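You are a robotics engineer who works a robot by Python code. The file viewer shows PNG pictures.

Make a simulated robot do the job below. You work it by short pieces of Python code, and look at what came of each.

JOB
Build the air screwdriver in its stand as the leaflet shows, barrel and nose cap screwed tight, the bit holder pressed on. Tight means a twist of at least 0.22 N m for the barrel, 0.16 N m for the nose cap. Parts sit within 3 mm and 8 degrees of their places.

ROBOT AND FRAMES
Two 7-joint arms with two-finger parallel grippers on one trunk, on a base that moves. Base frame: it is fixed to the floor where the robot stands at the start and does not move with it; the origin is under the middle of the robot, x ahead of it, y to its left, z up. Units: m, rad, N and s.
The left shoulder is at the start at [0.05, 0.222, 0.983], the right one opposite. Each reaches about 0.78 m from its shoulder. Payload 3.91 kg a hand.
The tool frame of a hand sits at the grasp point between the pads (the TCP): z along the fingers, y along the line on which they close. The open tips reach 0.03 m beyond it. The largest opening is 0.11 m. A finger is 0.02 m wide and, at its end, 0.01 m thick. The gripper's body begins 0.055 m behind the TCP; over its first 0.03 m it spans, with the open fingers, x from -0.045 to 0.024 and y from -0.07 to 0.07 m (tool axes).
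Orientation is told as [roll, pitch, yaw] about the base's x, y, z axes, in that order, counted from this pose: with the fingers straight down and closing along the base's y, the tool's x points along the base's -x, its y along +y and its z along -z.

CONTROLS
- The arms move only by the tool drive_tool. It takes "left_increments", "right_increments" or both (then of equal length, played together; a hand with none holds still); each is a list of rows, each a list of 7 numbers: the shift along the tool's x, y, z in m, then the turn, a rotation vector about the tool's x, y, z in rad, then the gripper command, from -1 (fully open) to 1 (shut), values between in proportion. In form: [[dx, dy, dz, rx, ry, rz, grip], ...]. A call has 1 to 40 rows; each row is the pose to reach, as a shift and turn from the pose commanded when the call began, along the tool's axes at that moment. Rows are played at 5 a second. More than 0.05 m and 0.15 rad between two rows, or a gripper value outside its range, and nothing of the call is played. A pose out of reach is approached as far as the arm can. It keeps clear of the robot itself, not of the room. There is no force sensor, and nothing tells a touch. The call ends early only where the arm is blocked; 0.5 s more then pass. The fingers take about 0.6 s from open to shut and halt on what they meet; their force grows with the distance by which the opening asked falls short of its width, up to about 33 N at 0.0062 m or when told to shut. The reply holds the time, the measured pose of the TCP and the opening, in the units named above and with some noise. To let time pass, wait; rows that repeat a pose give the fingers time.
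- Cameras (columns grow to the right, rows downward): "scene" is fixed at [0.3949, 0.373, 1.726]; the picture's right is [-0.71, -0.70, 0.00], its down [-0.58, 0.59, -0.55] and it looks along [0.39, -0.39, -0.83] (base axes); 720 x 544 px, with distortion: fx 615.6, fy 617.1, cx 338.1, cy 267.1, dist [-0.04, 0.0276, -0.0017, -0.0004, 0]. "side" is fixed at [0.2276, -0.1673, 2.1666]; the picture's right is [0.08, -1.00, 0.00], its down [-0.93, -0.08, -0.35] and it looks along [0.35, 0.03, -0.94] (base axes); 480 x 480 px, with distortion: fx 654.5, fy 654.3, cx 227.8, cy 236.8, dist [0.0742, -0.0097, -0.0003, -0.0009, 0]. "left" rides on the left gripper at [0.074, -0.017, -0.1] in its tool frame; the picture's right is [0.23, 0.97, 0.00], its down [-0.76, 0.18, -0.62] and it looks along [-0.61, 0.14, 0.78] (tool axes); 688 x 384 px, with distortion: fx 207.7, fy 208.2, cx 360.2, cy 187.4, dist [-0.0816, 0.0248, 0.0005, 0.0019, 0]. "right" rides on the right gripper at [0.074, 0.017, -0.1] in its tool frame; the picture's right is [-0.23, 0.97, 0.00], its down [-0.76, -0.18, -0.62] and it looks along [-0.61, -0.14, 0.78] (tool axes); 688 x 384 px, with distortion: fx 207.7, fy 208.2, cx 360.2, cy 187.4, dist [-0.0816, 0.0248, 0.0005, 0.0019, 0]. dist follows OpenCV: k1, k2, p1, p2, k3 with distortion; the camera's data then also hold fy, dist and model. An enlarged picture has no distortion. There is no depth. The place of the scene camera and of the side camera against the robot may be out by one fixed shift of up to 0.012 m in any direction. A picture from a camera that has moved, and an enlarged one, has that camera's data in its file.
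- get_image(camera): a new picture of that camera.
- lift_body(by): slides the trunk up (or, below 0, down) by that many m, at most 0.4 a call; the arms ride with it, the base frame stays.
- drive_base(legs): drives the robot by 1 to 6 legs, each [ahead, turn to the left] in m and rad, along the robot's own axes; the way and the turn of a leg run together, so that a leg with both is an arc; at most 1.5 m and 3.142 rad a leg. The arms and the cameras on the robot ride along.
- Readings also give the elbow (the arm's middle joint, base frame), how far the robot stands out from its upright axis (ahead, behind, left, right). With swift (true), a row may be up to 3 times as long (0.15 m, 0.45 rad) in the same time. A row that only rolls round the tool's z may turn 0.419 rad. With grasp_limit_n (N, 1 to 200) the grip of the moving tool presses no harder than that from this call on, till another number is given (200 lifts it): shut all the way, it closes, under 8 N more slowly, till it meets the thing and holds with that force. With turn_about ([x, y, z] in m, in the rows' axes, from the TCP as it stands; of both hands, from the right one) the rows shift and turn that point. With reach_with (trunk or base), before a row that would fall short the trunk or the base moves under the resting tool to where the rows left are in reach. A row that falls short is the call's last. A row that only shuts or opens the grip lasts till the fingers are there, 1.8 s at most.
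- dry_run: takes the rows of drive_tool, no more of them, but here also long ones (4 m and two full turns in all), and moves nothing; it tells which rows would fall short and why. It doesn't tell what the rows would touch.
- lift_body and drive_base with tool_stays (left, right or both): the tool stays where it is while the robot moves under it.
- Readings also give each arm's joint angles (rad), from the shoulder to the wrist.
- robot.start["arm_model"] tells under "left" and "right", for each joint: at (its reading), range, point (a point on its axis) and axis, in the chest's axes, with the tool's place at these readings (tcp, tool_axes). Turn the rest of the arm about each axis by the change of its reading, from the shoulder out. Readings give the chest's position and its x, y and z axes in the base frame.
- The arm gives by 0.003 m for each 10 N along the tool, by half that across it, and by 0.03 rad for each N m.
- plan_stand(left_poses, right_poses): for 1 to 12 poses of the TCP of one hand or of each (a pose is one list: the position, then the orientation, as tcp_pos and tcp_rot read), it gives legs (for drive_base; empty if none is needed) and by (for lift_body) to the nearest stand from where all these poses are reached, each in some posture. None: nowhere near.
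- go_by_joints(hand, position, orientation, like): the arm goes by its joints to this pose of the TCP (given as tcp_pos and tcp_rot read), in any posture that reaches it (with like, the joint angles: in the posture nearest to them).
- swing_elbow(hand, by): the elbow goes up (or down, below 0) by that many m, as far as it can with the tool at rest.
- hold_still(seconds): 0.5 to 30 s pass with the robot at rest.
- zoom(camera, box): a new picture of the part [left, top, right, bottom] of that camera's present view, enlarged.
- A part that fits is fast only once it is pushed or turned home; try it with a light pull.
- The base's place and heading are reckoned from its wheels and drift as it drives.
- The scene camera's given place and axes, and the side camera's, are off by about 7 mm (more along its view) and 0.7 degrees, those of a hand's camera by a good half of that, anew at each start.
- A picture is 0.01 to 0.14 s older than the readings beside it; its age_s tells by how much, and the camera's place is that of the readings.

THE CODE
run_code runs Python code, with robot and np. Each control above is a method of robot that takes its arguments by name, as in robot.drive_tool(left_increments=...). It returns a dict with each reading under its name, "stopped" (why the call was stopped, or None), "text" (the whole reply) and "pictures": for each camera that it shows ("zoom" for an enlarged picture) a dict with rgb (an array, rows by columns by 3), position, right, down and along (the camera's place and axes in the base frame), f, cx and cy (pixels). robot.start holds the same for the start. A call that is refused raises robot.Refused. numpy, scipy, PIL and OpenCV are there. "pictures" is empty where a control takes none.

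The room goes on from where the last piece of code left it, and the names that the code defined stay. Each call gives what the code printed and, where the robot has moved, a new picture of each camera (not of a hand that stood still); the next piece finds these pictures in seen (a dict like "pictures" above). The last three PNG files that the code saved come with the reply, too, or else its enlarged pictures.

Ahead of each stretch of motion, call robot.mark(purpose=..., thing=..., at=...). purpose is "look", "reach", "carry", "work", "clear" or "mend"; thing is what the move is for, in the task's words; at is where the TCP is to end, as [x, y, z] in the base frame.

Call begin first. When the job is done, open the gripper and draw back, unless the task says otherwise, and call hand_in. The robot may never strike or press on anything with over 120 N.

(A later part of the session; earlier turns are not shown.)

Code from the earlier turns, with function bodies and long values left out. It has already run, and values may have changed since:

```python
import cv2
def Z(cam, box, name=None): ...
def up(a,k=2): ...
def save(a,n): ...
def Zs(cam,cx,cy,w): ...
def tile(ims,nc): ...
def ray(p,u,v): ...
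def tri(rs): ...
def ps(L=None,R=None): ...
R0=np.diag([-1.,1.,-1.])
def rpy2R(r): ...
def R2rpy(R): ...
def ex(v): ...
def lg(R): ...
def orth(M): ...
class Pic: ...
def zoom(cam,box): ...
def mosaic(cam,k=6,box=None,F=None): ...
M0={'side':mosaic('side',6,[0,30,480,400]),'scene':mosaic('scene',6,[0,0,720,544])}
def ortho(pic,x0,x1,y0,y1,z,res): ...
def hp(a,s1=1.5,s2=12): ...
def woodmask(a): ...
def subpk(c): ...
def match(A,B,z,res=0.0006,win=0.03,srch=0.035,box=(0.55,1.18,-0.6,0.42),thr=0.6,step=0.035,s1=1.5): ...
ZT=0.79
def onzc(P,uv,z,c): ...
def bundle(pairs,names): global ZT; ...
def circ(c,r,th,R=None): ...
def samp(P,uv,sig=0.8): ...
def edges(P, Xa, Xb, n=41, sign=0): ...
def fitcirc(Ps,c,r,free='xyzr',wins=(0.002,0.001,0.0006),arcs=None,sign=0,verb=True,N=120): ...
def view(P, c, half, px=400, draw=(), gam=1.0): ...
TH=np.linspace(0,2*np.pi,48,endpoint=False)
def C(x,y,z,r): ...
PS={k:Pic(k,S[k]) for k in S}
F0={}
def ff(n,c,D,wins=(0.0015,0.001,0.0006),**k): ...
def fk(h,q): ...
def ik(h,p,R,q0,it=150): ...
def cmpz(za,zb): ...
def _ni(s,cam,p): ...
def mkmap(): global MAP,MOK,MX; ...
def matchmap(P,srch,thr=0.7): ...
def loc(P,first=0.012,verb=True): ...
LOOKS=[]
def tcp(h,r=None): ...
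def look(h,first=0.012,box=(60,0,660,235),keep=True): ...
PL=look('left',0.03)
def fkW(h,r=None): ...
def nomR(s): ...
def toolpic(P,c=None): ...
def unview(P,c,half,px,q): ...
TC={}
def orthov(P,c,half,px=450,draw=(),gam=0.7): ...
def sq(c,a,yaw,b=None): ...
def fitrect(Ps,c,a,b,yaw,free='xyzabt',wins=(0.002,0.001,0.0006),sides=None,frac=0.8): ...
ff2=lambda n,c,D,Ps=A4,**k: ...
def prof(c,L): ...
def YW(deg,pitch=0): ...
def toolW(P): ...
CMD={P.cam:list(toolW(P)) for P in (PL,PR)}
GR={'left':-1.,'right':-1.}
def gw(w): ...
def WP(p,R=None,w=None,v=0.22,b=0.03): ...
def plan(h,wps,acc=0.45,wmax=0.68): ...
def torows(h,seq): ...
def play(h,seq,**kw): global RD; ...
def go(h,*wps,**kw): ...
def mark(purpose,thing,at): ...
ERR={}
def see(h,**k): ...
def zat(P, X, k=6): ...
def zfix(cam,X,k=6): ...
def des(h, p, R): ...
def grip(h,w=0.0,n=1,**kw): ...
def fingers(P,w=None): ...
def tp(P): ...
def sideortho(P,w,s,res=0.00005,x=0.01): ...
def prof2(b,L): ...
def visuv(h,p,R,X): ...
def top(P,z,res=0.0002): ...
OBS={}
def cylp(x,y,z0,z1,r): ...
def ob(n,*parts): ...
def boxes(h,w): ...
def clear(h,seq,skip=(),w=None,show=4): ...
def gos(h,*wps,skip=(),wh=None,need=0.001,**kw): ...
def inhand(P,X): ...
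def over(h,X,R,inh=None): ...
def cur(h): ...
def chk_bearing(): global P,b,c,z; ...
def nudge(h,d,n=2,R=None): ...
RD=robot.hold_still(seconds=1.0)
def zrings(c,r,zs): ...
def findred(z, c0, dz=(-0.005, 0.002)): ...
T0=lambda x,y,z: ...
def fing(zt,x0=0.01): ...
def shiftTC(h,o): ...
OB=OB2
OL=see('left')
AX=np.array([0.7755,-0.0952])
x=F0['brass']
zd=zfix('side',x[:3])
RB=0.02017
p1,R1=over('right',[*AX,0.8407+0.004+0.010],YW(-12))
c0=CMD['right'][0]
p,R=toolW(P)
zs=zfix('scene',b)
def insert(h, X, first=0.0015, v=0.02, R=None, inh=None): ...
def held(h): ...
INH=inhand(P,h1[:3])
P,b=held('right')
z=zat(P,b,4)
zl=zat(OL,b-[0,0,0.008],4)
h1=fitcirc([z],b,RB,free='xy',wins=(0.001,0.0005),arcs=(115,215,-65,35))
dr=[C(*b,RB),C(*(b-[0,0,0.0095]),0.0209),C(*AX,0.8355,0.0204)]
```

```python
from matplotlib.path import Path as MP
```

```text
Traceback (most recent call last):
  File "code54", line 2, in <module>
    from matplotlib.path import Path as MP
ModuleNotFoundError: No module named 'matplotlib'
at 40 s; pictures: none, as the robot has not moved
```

```python
BODY={'right':np.array([(110,384),(170,295),(195,243),(240,225),(285,150),(320,160),(315,220),(395,210),(390,130),(440,140),(470,195),(515,193),(532,210),(530,258),(625,384)],np.float32),
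      'left':np.array([(0,384),(145,255),(140,230),(175,195),(290,200),(315,130),(345,135),(325,215),(385,220),(380,145),(410,145),(445,225),(525,243),(552,295),(620,384)],np.float32)}
def seeing(h,p,R,X):
    t,Rc=TC[h];pc,Rw=np.asarray(p)+R@t,R@Rc;Y=(X-pc)@Rw
    if (Y[:,2]<=0.02).any() or (np.hypot(Y[:,0],Y[:,1])/Y[:,2]).max()>1.9: return -99,0
    uv=PS[h].proj(X,pose=(pc,Rw));m=min(min(u,688-u,v,384-v,-cv2.pointPolygonTest(BODY[h],(float(u),float(v)),True)) for u,v in uv)
    return m,pc
def ikW(h,p,R,q0=None,it=80):
    Rc=orth(np.array(RD['chest axes']).T);return ik(h,Rc.T@(np.asarray(p)+[0.005,-0.001,0.001]-RD['chest position']),Rc.T@R,RD[h+'_joint angles'] if q0 is None else q0,it)
XS=np.vstack([circ([*AX,zz],r,TH[::8]) for zz,r in((0.84,0.022),(0.91,0.022),(0.975,0.012))])
res=[]
for az in (235,250,265):
  for d in (0.19,0.21,0.23):
    for zz in (0.86,0.885,0.91):
      for yw in range(-20,61,10):
        for roll in (0,0.2,0.4):
          for pit in (0,-0.2,-0.4):
            p=np.array([*(AX+d*np.array([np.cos(np.radians(az)),np.sin(np.radians(az))])),zz]);R=ex([0,0,np.radians(yw)])@ex([0,pit,0])@ex([roll,0,0])@R0
            m,pc=seeing('right',p,R,XS)
            if m<5: continue
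            cor=np.array([[a,b_,c_] for nm,lo,hi in boxes('right',0.06) for a in(lo[0],hi[0]) for b_ in(lo[1],hi[1]) for c_ in(lo[2],hi[2])])@R.T+p
            cl=np.linalg.norm(cor[:,:2]-AX,axis=1).min()
            if cl<0.145: continue
            v=pc-[*AX,0.89];res.append((np.linalg.norm(v),az,d,zz,yw,roll,pit,round(m),round(cl,3),round(np.degrees(np.arcsin(v[2]/np.linalg.norm(v)))),round(np.degrees(np.arctan2(v[1],v[0])))%360,p,R))
res.sort(key=lambda a:a[0])
for a in res[:14]:
    q,e,mg,el=ikW('right',a[-2],a[-1]);print(round(a[0],3),a[1:-2],round(e,4),mg.min().round(2),mg.argmin()+1)
save(np.zeros((8,8,3),np.uint8),'a.png')
```

```text
0.275 (235, 0.21, 0.91, -20, 0.2, -0.4, 26, np.float64(0.15), 19, 210) 0.0543 0.0 4
0.275 (265, 0.21, 0.91, 10, 0.2, -0.4, 30, np.float64(0.15), 19, 240) 0.0 0.39 7
0.275 (250, 0.21, 0.885, 0, 0.2, -0.4, 21, np.float64(0.151), 13, 227) 0.0 0.15 4
0.276 (265, 0.21, 0.91, 0, 0.4, -0.4, 40, np.float64(0.16), 18, 240) 0.0 0.4 7
0.277 (250, 0.21, 0.885, -10, 0.4, -0.4, 31, np.float64(0.159), 13, 227) 0.0 0.16 4
0.277 (265, 0.21, 0.91, 0, 0.4, -0.2, 11, np.float64(0.16), 23, 243) 0.0 0.4 7
0.277 (235, 0.21, 0.86, -10, 0.2, -0.4, 13, np.float64(0.152), 8, 213) 0.0327 0.0 4
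0.277 (265, 0.21, 0.86, 20, 0.2, -0.4, 15, np.float64(0.152), 8, 243) 0.0 0.14 7
0.279 (265, 0.21, 0.86, 10, 0.4, -0.4, 23, np.float64(0.159), 8, 243) 0.0 0.1 7
0.279 (235, 0.21, 0.86, -20, 0.4, -0.4, 23, np.float64(0.159), 8, 213) 0.0365 0.0 4
0.28 (235, 0.21, 0.885, -20, 0.4, -0.2, 19, np.float64(0.16), 17, 216) 0.0 0.02 4
0.28 (265, 0.21, 0.885, 10, 0.4, -0.2, 20, np.float64(0.16), 17, 246) 0.0 0.17 7
0.281 (250, 0.21, 0.91, -10, 0.4, 0, 10, np.float64(0.16), 26, 233) 0.0 0.41 4
0.282 (250, 0.21, 0.91, 0, 0.2, -0.4, 24, np.float64(0.151), 18, 227) 0.0 0.14 4
at 40 s; pictures: a.png
```

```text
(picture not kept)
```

```python
POBS=np.array([*(AX+0.21*np.array([np.cos(np.radians(263)),np.sin(np.radians(263))])),0.91]);ROBS=ex([0,-0.28,0])@ex([0.37,0,0])@R0
print(seeing('right',POBS,ROBS,XS))
mark('clear','brass rear plate',POBS)
grip('right',0.056);c0=CMD['right'][0]
ob('stack',(775.5,-95,760,802,38),(775.5,-95,802,826,25),(775.5,-95,826,845.6,21))
gos('right',WP(c0+[0,0,0.032],v=0.15,b=0.015),WP(POBS,ROBS))
OB=see('right');OL=see('left')
zl=zat(OL,[*AX,0.84],4);zs=zfix('scene',[*AX,0.84]);zr=zat(OB,[*AX,0.84],4)
c=fitcirc([zl,zs,zr],[0.7757,-0.0955,0.8454],RB,free='xyz',wins=(0.0008,0.0005))
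x=F0['rotor'];zo=zat(OL,x[:3],5)
c2=fitcirc([zo],x[:3],x[3],free='xyr',wins=(0.0008,0.0005))
save(tile([view(Q,c[:3],0.028,450,[C(*c),C(*c[:3],0.0054)]) for Q in (zl,zs,zr)]+[view(zo,x[:3],0.028,450,[C(*c2),C(c2[0],c2[1],0.8475,0.0042)])],4),'a.png')
```

```text
(np.float64(22.970802043686717), array([ 0.6475, -0.3193,  0.9904]))
right 1 rows t 41.0 cmd [777.6 -96.7 868.7] fk-cmd [3.7 0.4 0.8] [ 0. -1. -3.] w 0.0565 q [ 1.68  0.34 -1.79  1.7  -1.5   1.38 -1.69] chest z 1.0869
["right joints allow a turn about the tool's z of: [4.712, -1.222]"]
  clearance [('stack', 5.7, 'tip', 0), ('cyl', 88.3, 'tip', 0), ('g3', 152.8, 'tip', 0), ('g2', 157.4, 'tip', 0)]
right 8 rows t 42.9 cmd [ 749.9 -303.6  910. ] fk-cmd [ 2.9 -1.2  1.2] [-1. -3. -1.] w 0.0565 q [ 1.62  1.3  -1.65  2.07 -1.44  1.1  -2.56] chest z 1.0869
["right joints allow a turn about the tool's z of: [5.585, -0.349]"]
loc right 204 mad 0.041 extra [ 2.46 -4.34 -5.85  1.3  -2.24  0.2 ] sd [0.03 0.04 0.01 0.12 0.09 0.05]
  true [ 749.12 -303.66  909.56] [ 21.21 -16.06   0.21] true-cmd [-0.79 -0.02 -0.44] [ 0.1 -0.3  3.7] true-fk [-3.65  1.14 -1.65] [1.  2.8 4.3]
loc left 215 mad 0.042 extra [-2.25 -3.61 -2.54  0.69  1.05 -0.81] sd [0.02 0.02 0.01 0.08 0.04 0.03]
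  true [882.88 110.54 887.69] [  0.1   -0.11 -50.14] true-cmd [ 0.15 -0.28 -0.31] [-0.4 -2.7 -2.5] true-fk [-5.69  0.01 -1.44] [-1.6 -0.5  4.1]
  c [775.74 -95.65 845.71] D 40.34 mad 0.129 333
  c [882.78 110.86 818.75] D 25.89 mad 0.055 92
at 43 s; pictures: scene, right, side, a.png
```

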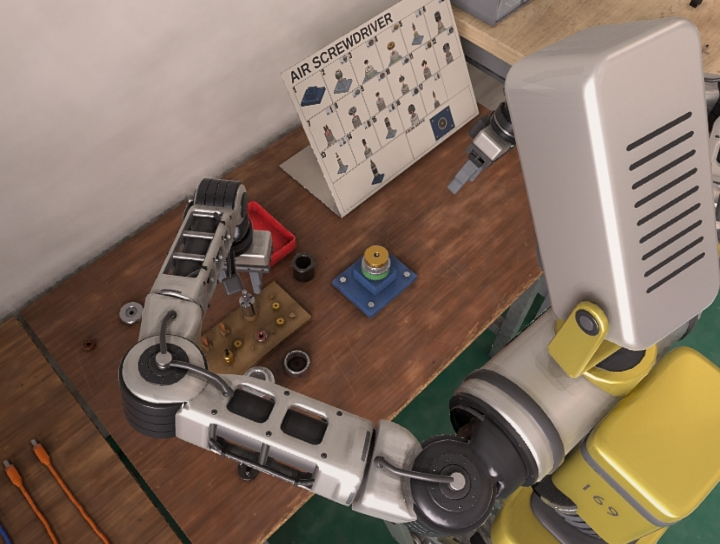

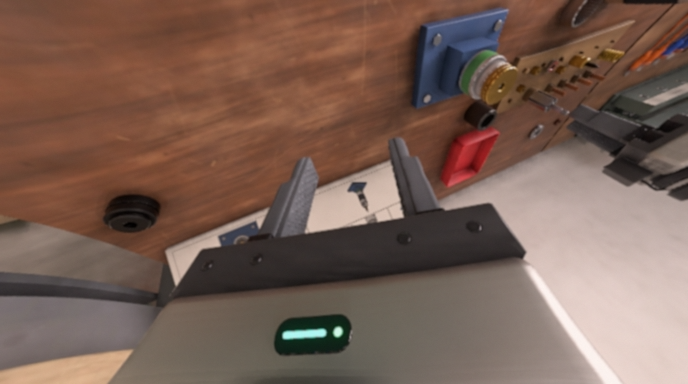

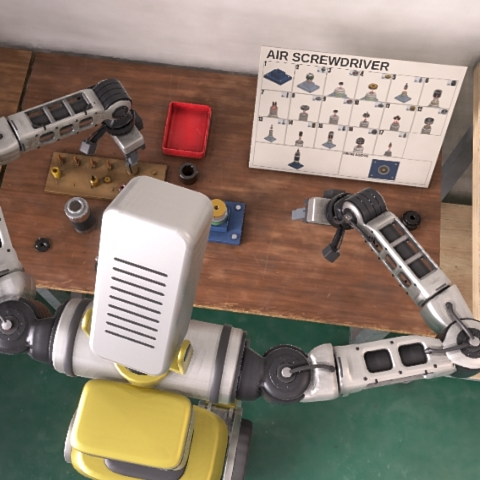

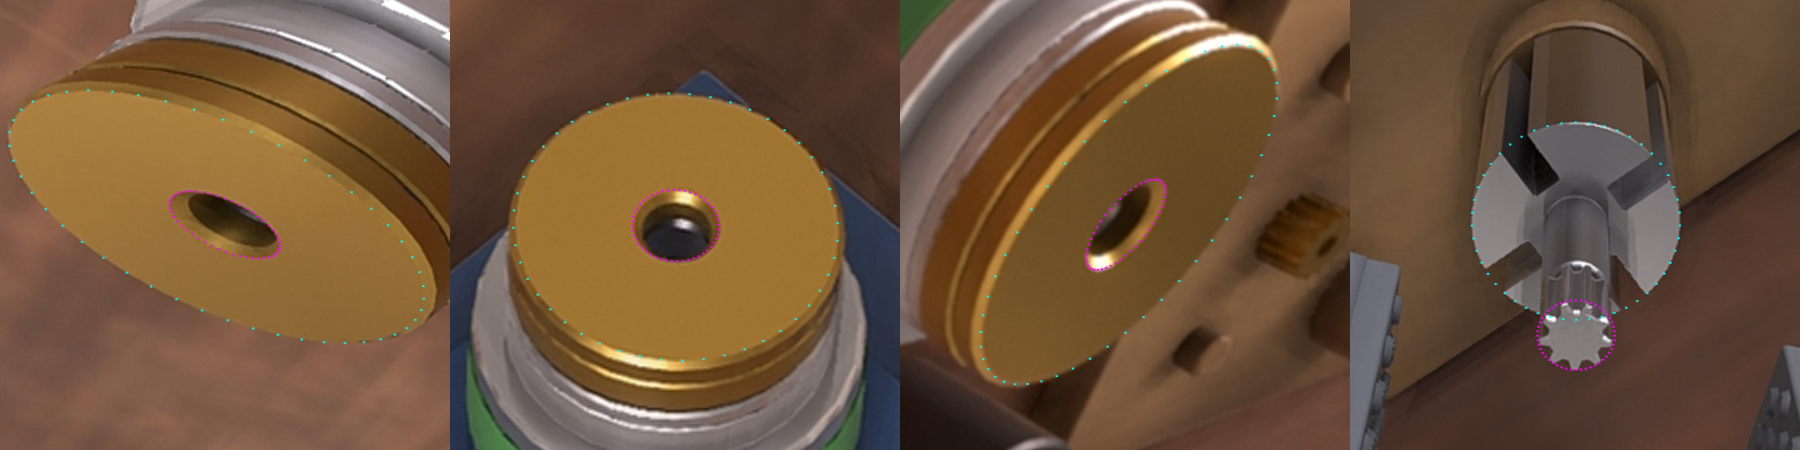

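```python
AX=np.array([0.77572,-0.0956]);ZB=0.8457
p1,R1=des('left',[c2[0],c2[1],0.81875-0.022+0.03],YW(-50))
mark('reach','rotor',p1)
gos('left',WP(p1,R1,v=0.13),skip=['rotor'])
grip('left',0,grasp_limit_n=15)
P=see('left');z=zat(P,c2[:3]+[0,0,0.008],4)
RR=0.01295
c=fitcirc([z],c2[:3],RR,free='xy',wins=(0.001,0.0005),arcs=(60,200));INH=inhand(P,c[:3])
save(view(z,c[:3]+[0,0,0.005],0.03,500,[C(*c),C(c[0],c[1],0.8475,0.004)]+fingers(P)),'a.png')
```

```text
clearance [('g3', 18.7, 'tip', 3), ('g2', 25.8, 'tip', 3), ('vh3', 28.7, 'tip', 3), ('v3', 29.3, 'tip', 3)]
left 4 rows t 44.1 cmd [882.6 111.1 827.1] fk-cmd [ 5.2 -1.1  0.1] [  2.  -3. -11.] w 0.0374 q [ 1.64  0.6  -1.92  1.47  1.66 -1.28  0.07] chest z 1.0869
["left joints allow a turn about the tool's z of: [2.967, -2.967]"]
left 1 rows t 45.2 cmd [882.6 111.1 827.1] fk-cmd [ 5.8 -1.8  0.7] [ -1.  -6. -11.] w 0.0253 q [ 1.64  0.6  -1.91  1.47  1.66 -1.28  0.07] chest z 1.0869
["left joints allow a turn about the tool's z of: [2.967, -2.967]"]
loc left 166 mad 0.052 extra [-0.6  -3.32 -3.28 -0.71  2.72 -0.69] sd [0.03 0.03 0.02 0.14 0.09 0.05]
  true [882.73 110.65 826.31] [  0.1   -0.15 -50.14] true-cmd [ 0.1  -0.49 -0.75] [-1.2 -5.7 -4.9] true-fk [-5.75  1.34 -1.47] [-0.1  0.7  6.5]
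  c [882.7  110.9  818.75] D 25.9 mad 0.06 102
  in hand [0.23 0.12 7.56]
at 45 s; pictures: scene, left, side, a.png
```

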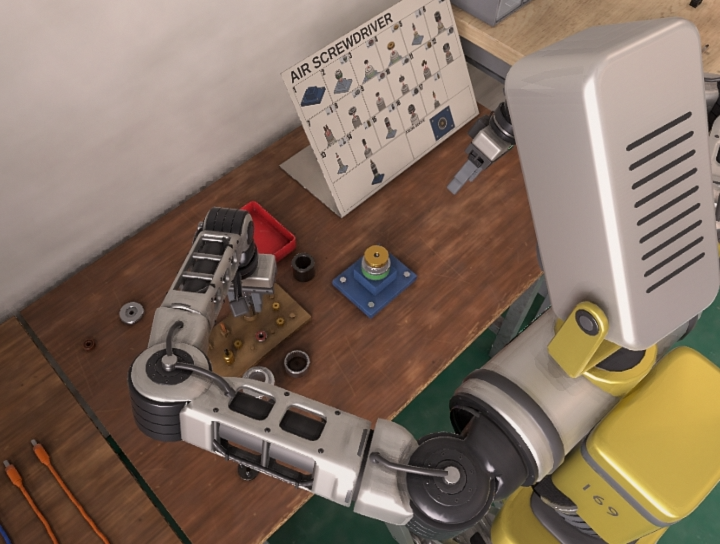

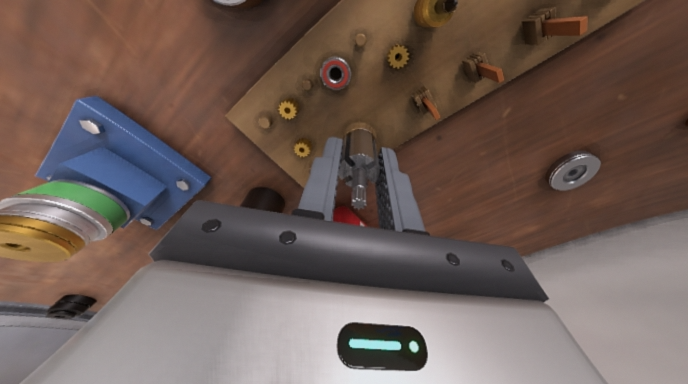

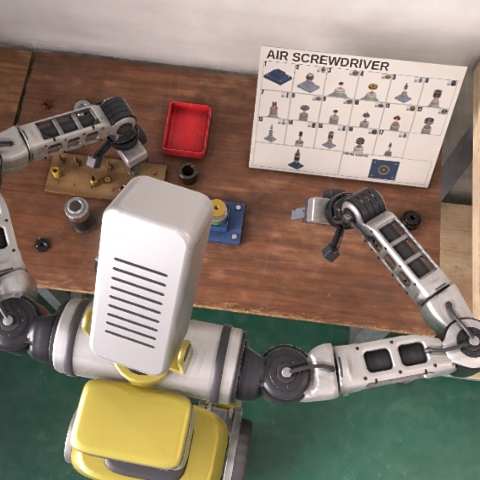

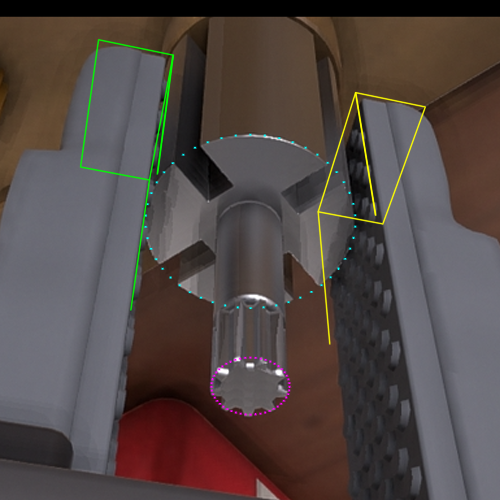

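```python
def des(h,p,R): return np.asarray(p)-ERR[h][0],R
def cur(h): return CMD[h][1]
def over(h,X,R,inh=None): return des(h,np.asarray(X)-ex(ERR[h][1])@R@(INH if inh is None else inh),R)
CMD['left'][1]=YW(-50);ERR['left']=(np.array([-0.0006,-0.0012,-0.0009]),np.zeros(3))
p1,R1=over('left',[*AX,ZB+0.005+0.04875],YW(-50));c0=CMD['left'][0]
mark('carry','rotor',p1-[0,0,0.018])
gos('left',WP(c0+[0,0,0.022],v=0.07,b=0),WP(c0+[0,0,0.098],v=0.2,b=0.06),WP(p1+[0,0,0.016],R1,b=0.015),WP(p1,v=0.07),skip=['rotor'],wh=0.026);del OBS['rotor']
P,b=held('left');p,R=toolW(P);OB=see('right',keep=False)
z=zat(P,b-[0,0,0.01],3);zr=zat(OB,b-[0,0,0.035],5);zs=zfix('scene',b)
c=fitcirc([z],b,RR,free='xy',wins=(0.001,0.0005),arcs=(60,200))
def axc(b,R,dz,r): return circ(b-R[:,2]*dz,r,TH,R)
dr=[axc(b,R,0,RR),axc(b,R,-0.036,RR),axc(b,R,-0.046,0.004),C(*AX,ZB,RB),C(*AX,ZB,0.0054),axc(b,R,0.02875,0.004)]
save(tile([view(z,b-[0,0,0.015],0.035,550,dr),view(zr,b-[0,0,0.04],0.03,550,dr,0.7),view(zs,b-[0,0,0.025],0.04,550,dr,0.7)],3),'a.png')
```

```text
clearance [('g3', 23.8, 'tip', 0), ('v3', 31.7, 'tip', 0), ('stack', 31.8, 'tip', 11), ('vh3', 31.9, 'tip', 0)]
left 12 rows t 48.1 cmd [776.4 -94.7 907.9] fk-cmd [ 5.3 -1.   0.4] [ 3.  3. -8.] w 0.0256 q [ 1.8   0.12 -1.81  1.53  1.81 -1.37  0.58] chest z 1.0892
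["left joints allow a turn about the tool's z of: [3.491, -2.967]"]
loc left 209 mad 0.041 extra [-1.08 -2.21 -2.1   0.04  3.83 -1.98] sd [0.02 0.04 0.01 0.12 0.04 0.02]
  true [776.   -96.08 907.56] [  0.03   0.26 -50.08] true-cmd [-0.38 -1.43 -0.35] [ 3.8  2.6 -1.4] true-fk [-5.66 -0.47 -0.73] [ 0.7 -0.2  6.3]
  held point [775.92 -95.8  900.  ]
loc right 204 mad 0.043 extra [ 2.12 -4.13 -5.26  2.62  1.49 -0.56] sd [0.03 0.04 0.01 0.13 0.09 0.05]
  true [ 749.45 -303.01  909.37] [ 21.05 -15.94   0.2 ] true-cmd [-0.46  0.62 -0.63] [-2.5  1.8  2.7] true-fk [-4.17  0.06 -0.03] [0.7 0.5 3.4]
  c [775.92 -95.85 900.  ] D 25.9 mad 0.055 97
at 48 s; pictures: scene, left, side, a.png
```

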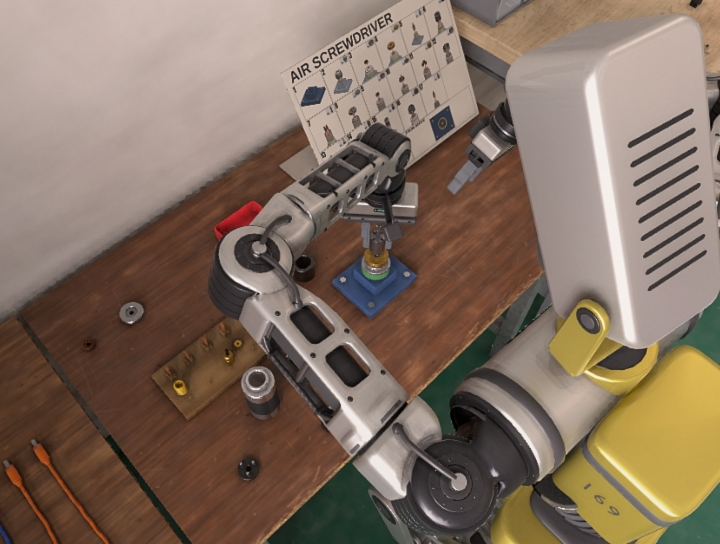

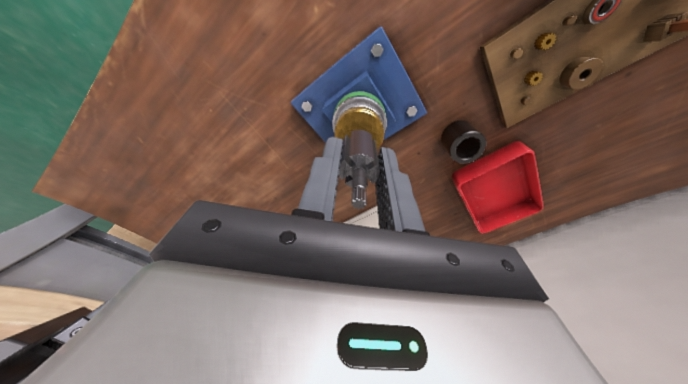

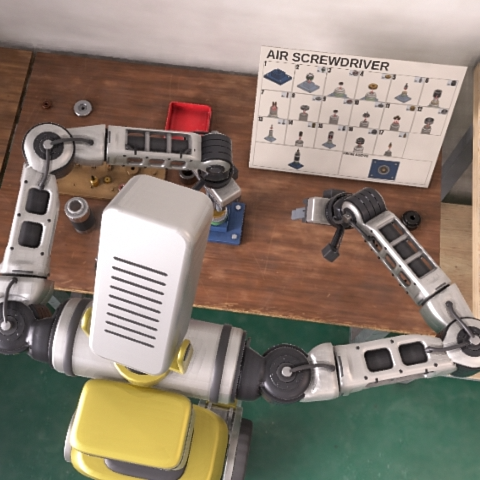

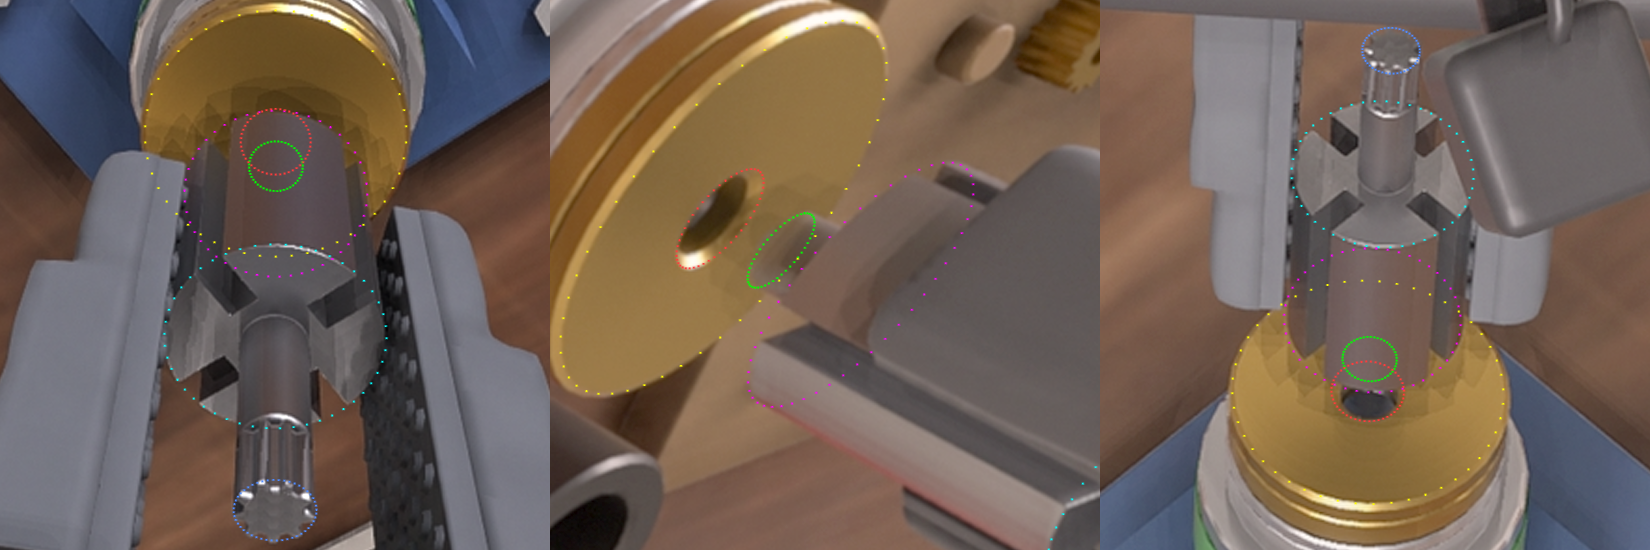

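```python
INH=INH+[0,0,0.046]
insert('left',[*AX,ZB-0.010-0.0002],first=0.004,v=0.02)
P,b=held('left');p,R=toolW(P)
zr=zat(OB,b+[0,0,0.015],4)
dr=[axc(b,R,0.01,RR),axc(b,R,0.046,RR),C(*AX,ZB,RB)]
save(view(zr,b+[0,0,0.02],0.035,450,dr,0.7),'a.png')
```

```text
left 5 rows t 49.3 cmd [776.3 -94.6 889.4] fk-cmd [ 5.7 -0.7  0.4] [ 6.  2. -7.] w 0.0256 q [ 1.76  0.11 -1.83  1.53  1.78 -1.35  0.59] chest z 1.0892
["left joints allow a turn about the tool's z of: [3.491, -2.443]"]
loc left 216 mad 0.042 extra [-0.22 -3.29 -2.18  0.73  2.86 -1.99] sd [0.02 0.03 0.01 0.12 0.04 0.02]
  true [776.29 -95.97 889.19] [  0.04   0.31 -50.08] true-cmd [-0.   -1.34 -0.22] [ 4.6  2.9 -1.3] true-fk [-5.7  -0.61 -0.62] [-1.7  1.3  5.8]
  held point [776.08 -95.47 835.63]
at 49 s; pictures: scene, left, side, a.png
```

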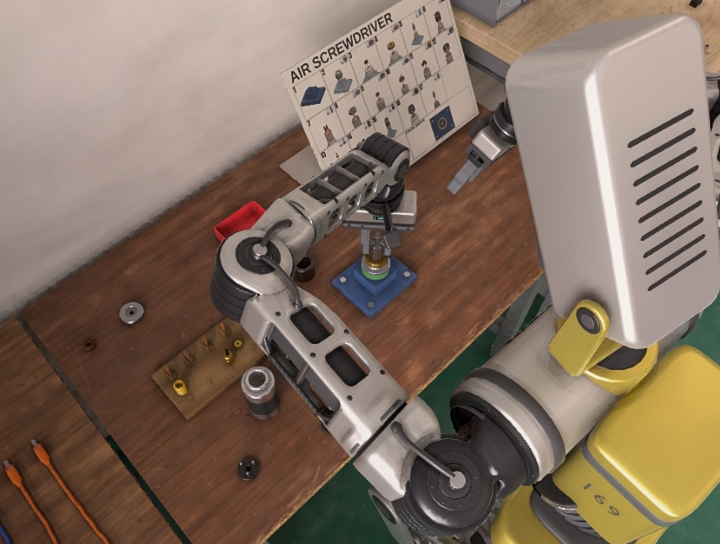

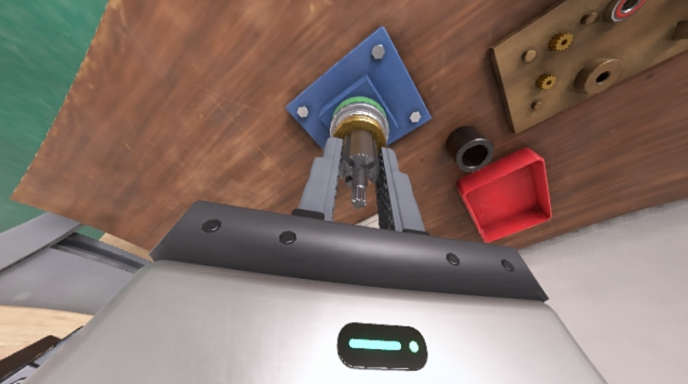

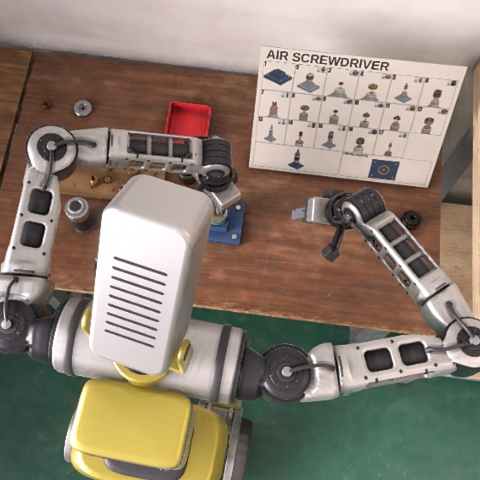

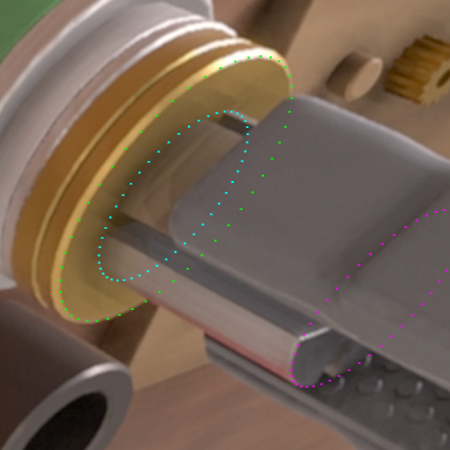

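```python
mark('clear','rotor',[*AX,0.95])
grip('left',0.038);c0=CMD['left'][0]
ob('stack',(775.7,-95.5,760,802,38),(775.7,-95.5,802,826,25),(775.7,-95.5,826,845.7,21),(776,-95.5,845,881.7,13),(776,-95.5,881,910.5,4.2))
x=F0['cyl'];tgt=np.array([x[0],x[1],0.796+0.012+0.03])
mark('reach','motor cylinder',tgt)
gos('left',WP(c0+[0,0,0.078],v=0.2,b=0.022),WP([x[0]-0.005,x[1]-0.004,0.955],YW(-12),0.056,b=0.05),WP(tgt,YW(-10)))
P=see('left');z=zat(P,x[:3],4)
c=fitcirc([z],[x[0],x[1],0.7958],0.0202,free='xyr',wins=(0.001,0.0005))
c1=fitcirc([z,PL,M0['side'],M0['scene']],c[:3],0.0146,wins=(0.0008,0.0005))
zs=zfix('scene',[*AX,0.88]);zr=zat(OB,[*AX,0.885],4)
ro=fitcirc([zs,zr],[0.776,-0.0955,0.8817],RR,free='xyz',wins=(0.001,0.0005))
save(tile([view(z,c[:3]-[0,0,0.01],0.035,500,[C(*c),C(*c1),C(c[0],c[1],ZT,0.021),C(c[0],c[1],ZT,0.0134)],0.6)]+[view(Q,ro[:3],0.04,500,[C(*ro),C(ro[0],ro[1],0.9104,0.004)],0.7) for Q in(zs,zr)],3),'a.png')
```

```text
left 1 rows t 49.9 cmd [776.3 -94.6 889.4] fk-cmd [ 5.6 -1.1  0.7] [ 5.  2. -7.] w 0.0384 q [ 1.76  0.11 -1.83  1.53  1.78 -1.35  0.59] chest z 1.0892
["left joints allow a turn about the tool's z of: [3.491, -2.443]"]
  clearance [('stack', 5.2, 'tip', 0), ('cyl', 13.4, 'tip', 12), ('bin', 31.9, 'tip', 12), ('pegs', 48.1, 'tip', 12)]
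left 13 rows t 52.9 cmd [882.3 -18.4 838. ] fk-cmd [ 7.3 -0.3 -0.2] [ 2.  1. -4.] w 0.0564 q [ 1.65  0.22 -1.92  1.23  1.76 -1.28  0.89] chest z 1.0909
["left joints allow a turn about the tool's z of: [3.84, -2.094]"]
loc left 153 mad 0.048 extra [ 3.82 -3.71 -3.51 -1.12  1.69 -1.32] sd [0.03 0.06 0.01 0.26 0.08 0.05]
  true [882.83 -18.82 837.4 ] [ 0.03  0.05 -9.96] true-cmd [ 0.5  -0.45 -0.6 ] [0.7 0.8 0.7] true-fk [-6.77 -0.19 -0.43] [-1.6 -0.1  4.8]
  c [881.93 -18.25 795.8 ] D 41.33 mad 0.109 117
  c [882.3  -18.28 795.11] D 27.96 mad 0.137 454
  c [775.57 -95.64 881.49] D 25.9 mad 0.103 194
at 53 s; pictures: scene, left, side, a.png
```

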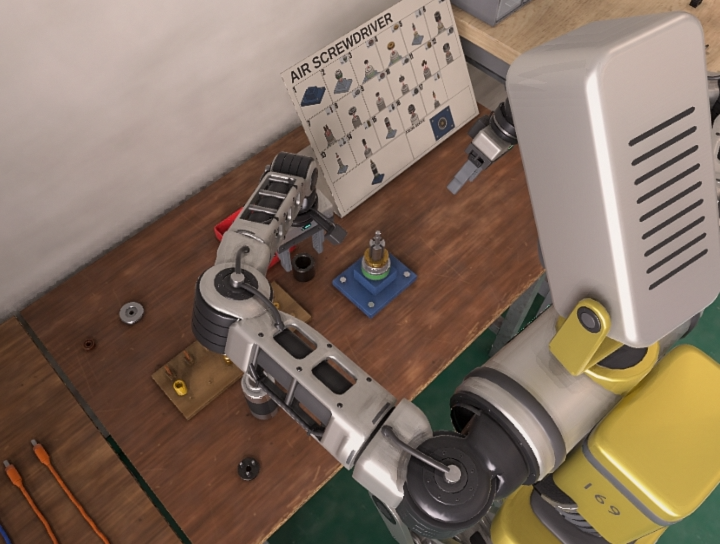

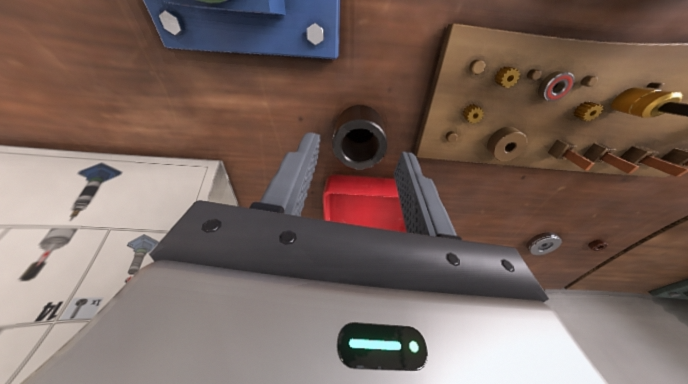

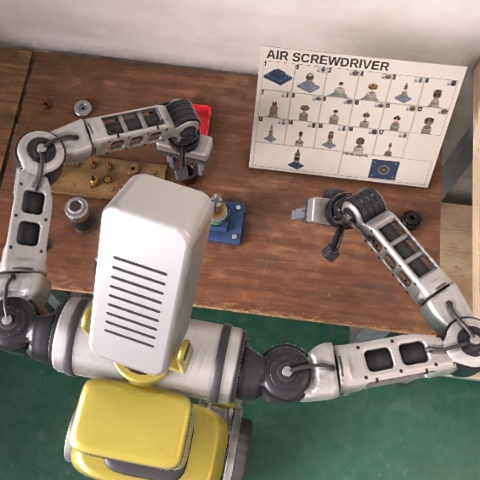

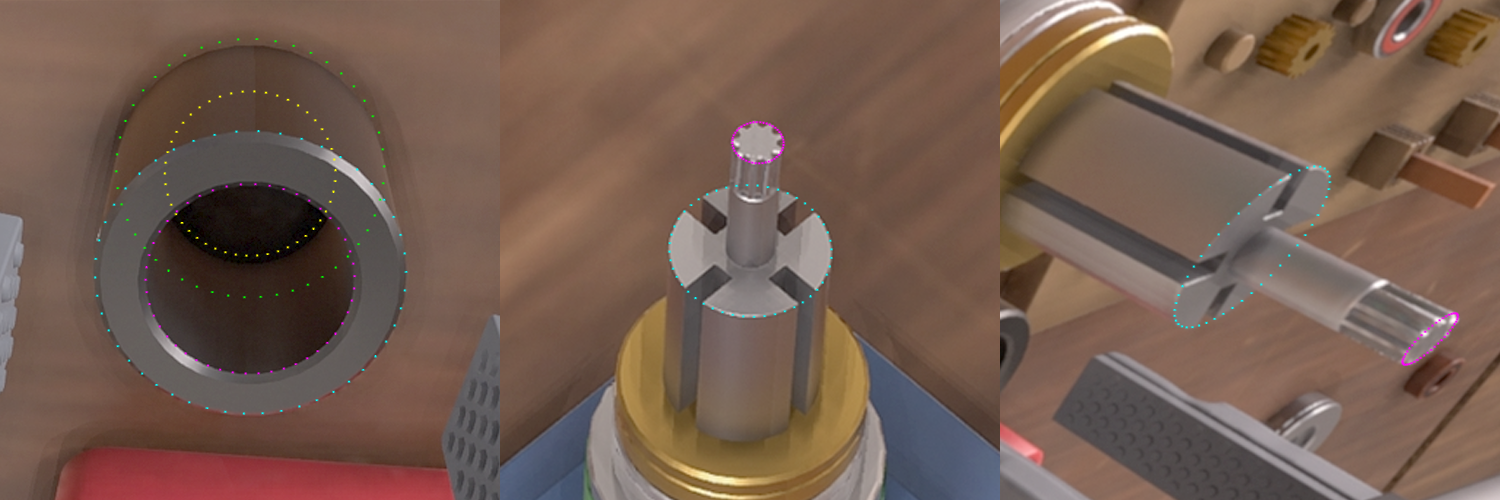

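```python
p1,R1=des('left',[c1[0],c1[1],0.796-0.020+0.03],cur('left'))
gos('left',WP(p1,v=0.1),skip=['cyl'])
grip('left',0,grasp_limit_n=18)
P=see('left');z=zat(P,c1[:3],4)
RC=0.01398
c=fitcirc([z],c1[:3],RC,free='xy',wins=(0.001,0.0005));INH=inhand(P,c[:3])
assert abs(INH[:2]).max()<0.002 and 0.04<P.w<0.043
INH=INH+[0,0,0.0351]   # bottom face
AX=np.array([0.7757,-0.0956])
ERR['left']=(np.array([-0.0005,-0.0013,-0.0007]),np.zeros(3))
p1,R1=over('left',[*AX,0.8815+0.005],YW(-10));c0=CMD['left'][0]
mark('carry','motor cylinder',p1-[0,0,0.041])
gos('left',WP([c0[0],c0[1],p1[2]+0.048],v=0.22,b=0.06),WP(p1+[0,0,0.044],R1,b=0.016),WP(p1,v=0.08),skip=['cyl'],wh=0.042);del OBS['cyl']
P,b=held('left');p,R=toolW(P);OB=see('right',keep=False)
z=zat(P,b+[0,0,0.02],3);zr=zat(OB,b,4)
c=fitcirc([z],b-R[:,2]*0.0351,RC,free='xy',wins=(0.001,0.0005))
dr=[axc(b,R,0.0351,RC),axc(b,R,0.0008,0.0209),C(*ro),C(*AX,ZB,RB)]
save(tile([view(z,b+[0,0,0.015],0.04,500,dr,0.7),view(zr,b,0.04,500,dr,0.7)],2),'a.png')
```

```text
clearance [('bin', 31.2, 'tip', 0), ('pegs', 34.9, 'tip', 2), ('stack', 41.6, 'body2', 2), ('g3', 46.3, 'tip', 2)]
left 3 rows t 54.0 cmd [881.8 -17.8 806.6] fk-cmd [ 3.9 -1.9  0.1] [ 1.  3. -6.] w 0.0564 q [ 1.59  0.2  -1.96  1.2   1.74 -1.23  0.88] chest z 1.0945
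["left joints allow a turn about the tool's z of: [3.84, -2.094]"]
left 1 rows t 54.9 cmd [881.8 -17.8 806.6] fk-cmd [ 4.2 -1.6  0.1] [ 2.  2. -6.] w 0.0414 q [ 1.59  0.2  -1.96  1.2   1.73 -1.23  0.88] chest z 1.0945
["left joints allow a turn about the tool's z of: [3.84, -2.094]"]
loc left 88 mad 0.057 extra [ 4.2  -3.65 -2.73  1.03  1.77 -2.1 ] sd [0.05 0.1  0.02 0.57 0.16 0.1 ]
  true [881.46 -19.   805.85] [  0.06   0.11 -10.  ] true-cmd [-0.34 -1.16 -0.75] [1.4 1.7 0. ] true-fk [-4.57  0.47 -0.81] [-0.8  0.   6.5]
  c [882.43 -19.14 795.11] D 27.96 mad 0.083 116
  in hand [-0.99  0.01 10.74]
  clearance [('stack', 15.7, 'tip', 10), ('bin', 32.7, 'tip', 0), ('pegs', 42.0, 'tip', 0), ('g3', 52.4, 'tip', 0)]
left 12 rows t 57.7 cmd [775.2 -94.1 933. ] fk-cmd [ 4.3 -2.6  0.1] [ 2.  3. -4.] w 0.0414 q [ 1.86  0.12 -1.82  1.53  1.87 -1.38  1.27] chest z 1.0927
["left joints allow a turn about the tool's z of: [4.189, -2.269]"]
loc left 202 mad 0.034 extra [ 3.16 -3.54 -2.23 -1.19  1.53 -2.04] sd [0.02 0.03 0.01 0.09 0.04 0.03]
  true [774.98 -96.29 932.83] [  0.08   0.13 -10.01] true-cmd [-0.24 -2.15 -0.21] [ 1.8  1.9 -0.2] true-fk [-4.58  0.46 -0.28] [-0.  -0.8  3.8]
  held point [775.87 -96.36 886.99]
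loc right 203 mad 0.048 extra [ 2.05 -4.11 -5.26  2.66  1.68 -0.56] sd [0.03 0.05 0.02 0.15 0.11 0.06]
  true [ 749.55 -303.07  909.46] [ 21.06 -15.94   0.2 ] true-cmd [-0.36  0.56 -0.54] [-2.4  1.8  2.8] true-fk [-2.51  1.43  0.64] [ 1.4 -0.7  3.6]
  c [775.93 -96.41 922.09] D 27.96 mad 0.101 108
at 58 s; pictures: scene, left, side, a.png
```

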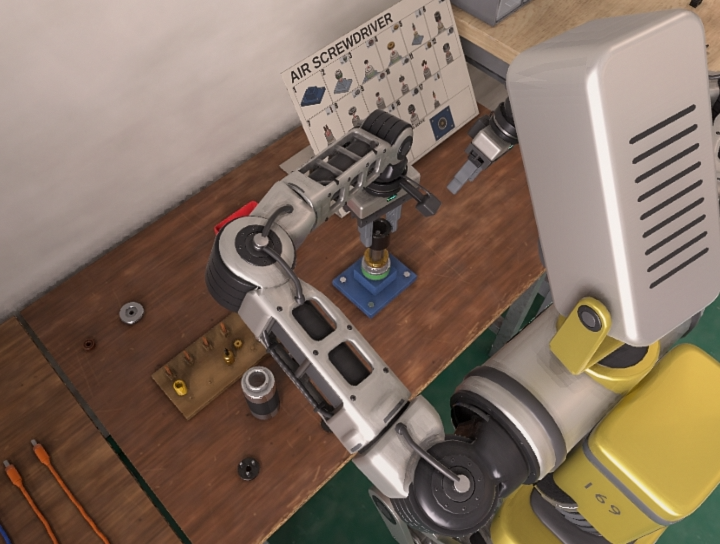

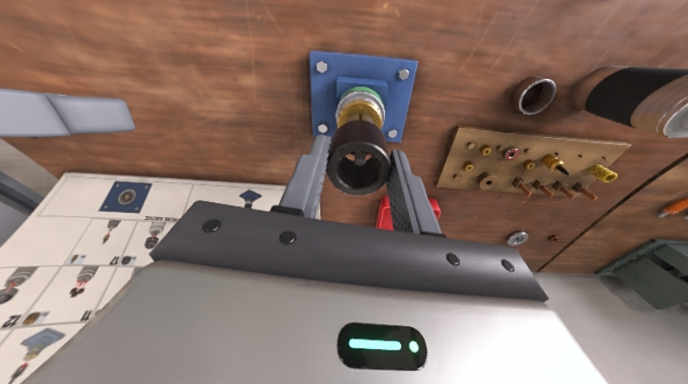

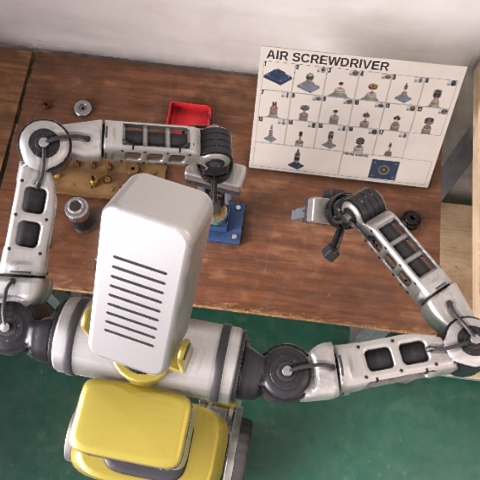

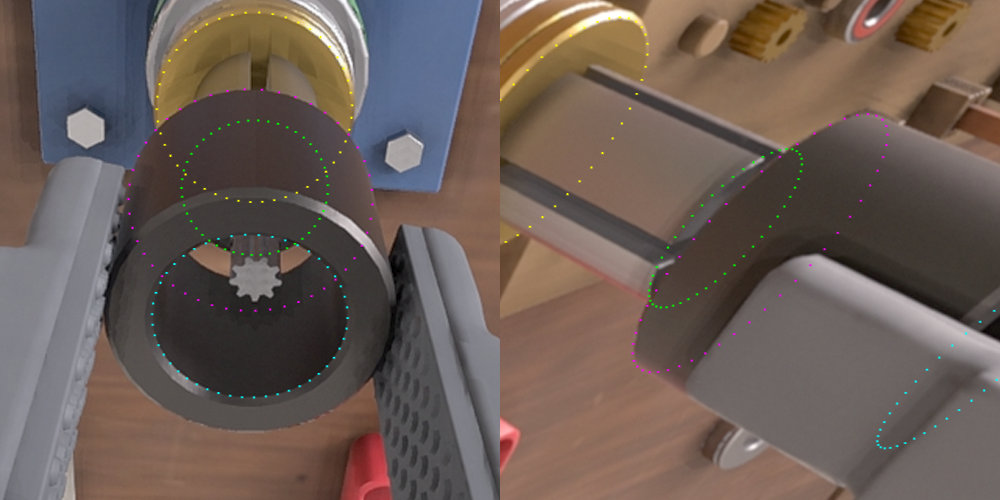

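```python
p1,R1=over('left',[*AX,ZB-0.0002],cur('left'));c0=CMD['left'][0]
go('left',WP([p1[0],p1[1],c0[2]-0.002],v=0.02,b=0.0005),WP(p1+[0,0,0.028],v=0.025,b=0),WP(p1+[0,0,0.004],v=0.07,b=0),WP(p1,v=0.025))
P,b=held('left');p,R=toolW(P)
z=zat(P,b+[0,0,0.035],4)
c=fitcirc([z],b-R[:,2]*0.0351,RC,free='xy',wins=(0.001,0.0005))
dr=[C(*c),C(*ro),C(ro[0],ro[1],0.9104,0.004)]
save(view(z,b+[0,0,0.04],0.03,550,dr,0.7),'a.png')
# the vanes
ims=[]
VL=[Q for Q in LOOKS if Q.cam=='left']
print([(i,(toolW(Q)[0]*1000).round(0).tolist()) for i,Q in enumerate(VL)])
```

```text
left 6 rows t 59.1 cmd [775.  -93.4 891.5] fk-cmd [ 5.  -1.4  0.4] [ 2.  2. -4.] w 0.0414 q [ 1.8   0.11 -1.88  1.54  1.81 -1.31  1.29] chest z 1.0928
["left joints allow a turn about the tool's z of: [4.189, -1.745]"]
loc left 211 mad 0.043 extra [ 3.06 -4.18 -2.66 -0.44  2.1  -1.68] sd [0.02 0.03 0.01 0.1  0.05 0.03]
  true [775.16 -94.36 891.59] [ 0.05  0.1  -9.99] true-cmd [ 0.12 -0.99  0.04] [1.2 1.5 0.2] true-fk [-4.85  0.39 -0.37] [-1.  -0.2  4.1]
  held point [776.07 -94.46 845.75]
  c [776.18 -94.52 880.85] D 27.96 mad 0.08 104
[(0, [737.0, 130.0, 1189.0]), (1, [854.0, 238.0, 814.0]), (2, [854.0, 239.0, 800.0]), (3, [776.0, -97.0, 868.0]), (4, [776.0, -95.0, 865.0]), (5, [777.0, -95.0, 865.0]), (6, [777.0, -95.0, 865.0]), (7, [777.0, -94.0, 866.0]), (8, [777.0, -95.0, 866.0]), (9, [776.0, -95.0, 866.0]), (10, [777.0, -96.0, 865.0]), (11, [777.0, -95.0, 865.0]), (12, [777.0, -95.0, 865.0]), (13, [883.0, 111.0, 887.0]), (14, [883.0, 111.0, 888.0]), (15, [883.0, 111.0, 826.0]), (16, [776.0, -96.0, 908.0]), (17, [776.0, -96.0, 889.0]), (18, [883.0, -19.0, 837.0]), (19, [881.0, -19.0, 806.0]), (20, [775.0, -96.0, 933.0]), (21, [775.0, -94.0, 892.0])]
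at 59 s; pictures: scene, left, side, a.png
```

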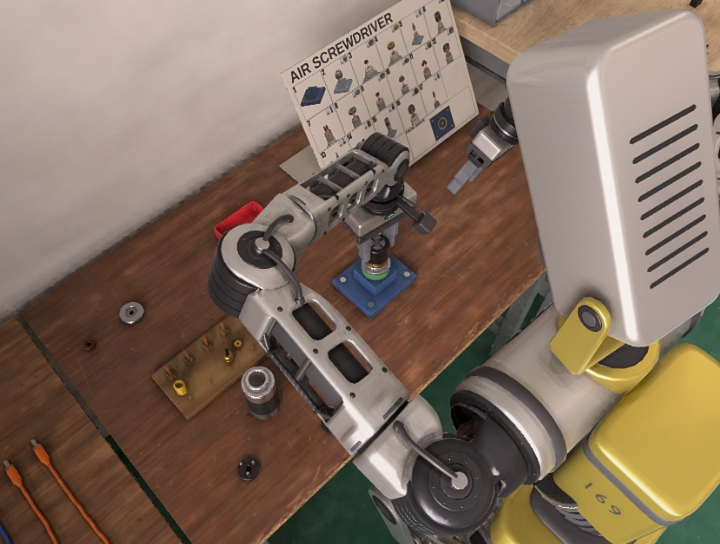

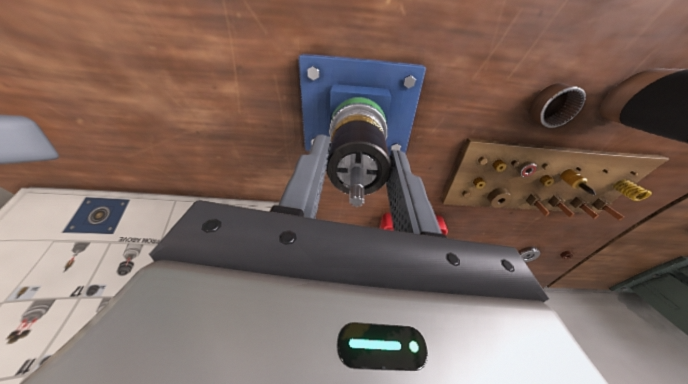

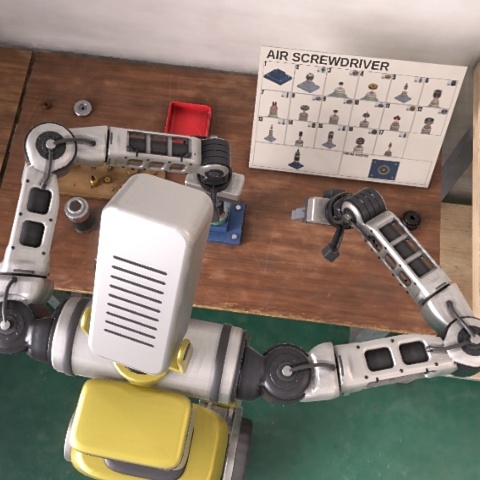

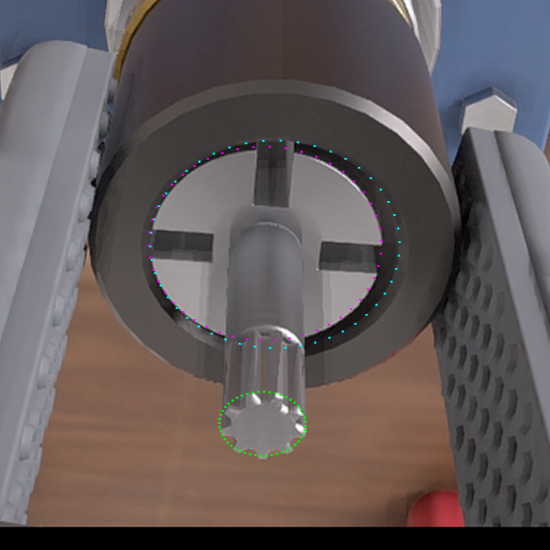

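```python
ro=fitcirc([z],ro[:3],RR,free='xy',wins=(0.0006,0.0004),arcs=(100,250,30,80))
nudge('left',[*((ro[:2]-c[:2])*1000),0.2])
P,b=held('left');p,R=toolW(P)
z=zat(P,b+[0,0,0.035],5)
c=fitcirc([z],b-R[:,2]*0.0351,RC,free='xy',wins=(0.0006,0.0004),arcs=(-50,-20,20,100,260,310))
ro=fitcirc([z],ro[:3],RR,free='xy',wins=(0.0006,0.0004),arcs=(100,250,30,80))
save(orthov(z,ro[:3],0.017,680,[C(*ro)],0.6),'a.png')
ims=[view(Q,[0.8856,0.1685,0.792],0.024,480,[sq([0.8856,0.1685,0.8055],0.007,-0.037,0.003),sq([0.8856,0.1685,0.782],0.007,-0.037,0.003)],0.7) for Q in(VL[13],VL[15],VL[18],M0['side'],M0['scene'],VL[21])]
save(tile(ims,3),'b.png')
```

```text
c [775.86 -95.48 881.49] D 25.9 mad 0.034 113
left 2 rows t 59.6 cmd [774.7 -94.3 891.7] fk-cmd [ 4.6 -1.5  0.6] [ 1.  2. -2.] w 0.0414 q [ 1.8   0.11 -1.88  1.54  1.81 -1.31  1.29] chest z 1.0928
["left joints allow a turn about the tool's z of: [4.189, -1.745]"]
loc left 210 mad 0.05 extra [ 2.96 -2.8  -3.66  1.55 -0.13 -2.22] sd [0.02 0.03 0.01 0.12 0.06 0.04]
  true [774.51 -95.09 891.82] [ 0.07  0.1  -9.96] true-cmd [-0.22 -0.76  0.07] [1.5 1.6 0.7] true-fk [-4.79  0.76 -0.56] [ 0.7 -0.1  2.9]
  held point [775.42 -95.18 845.98]
  c [775.16 -95.08 881.08] D 27.96 mad 0.057 71
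  c [775.89 -95.53 881.49] D 25.9 mad 0.034 114
at 60 s; pictures: scene, side, a.png, b.png
```

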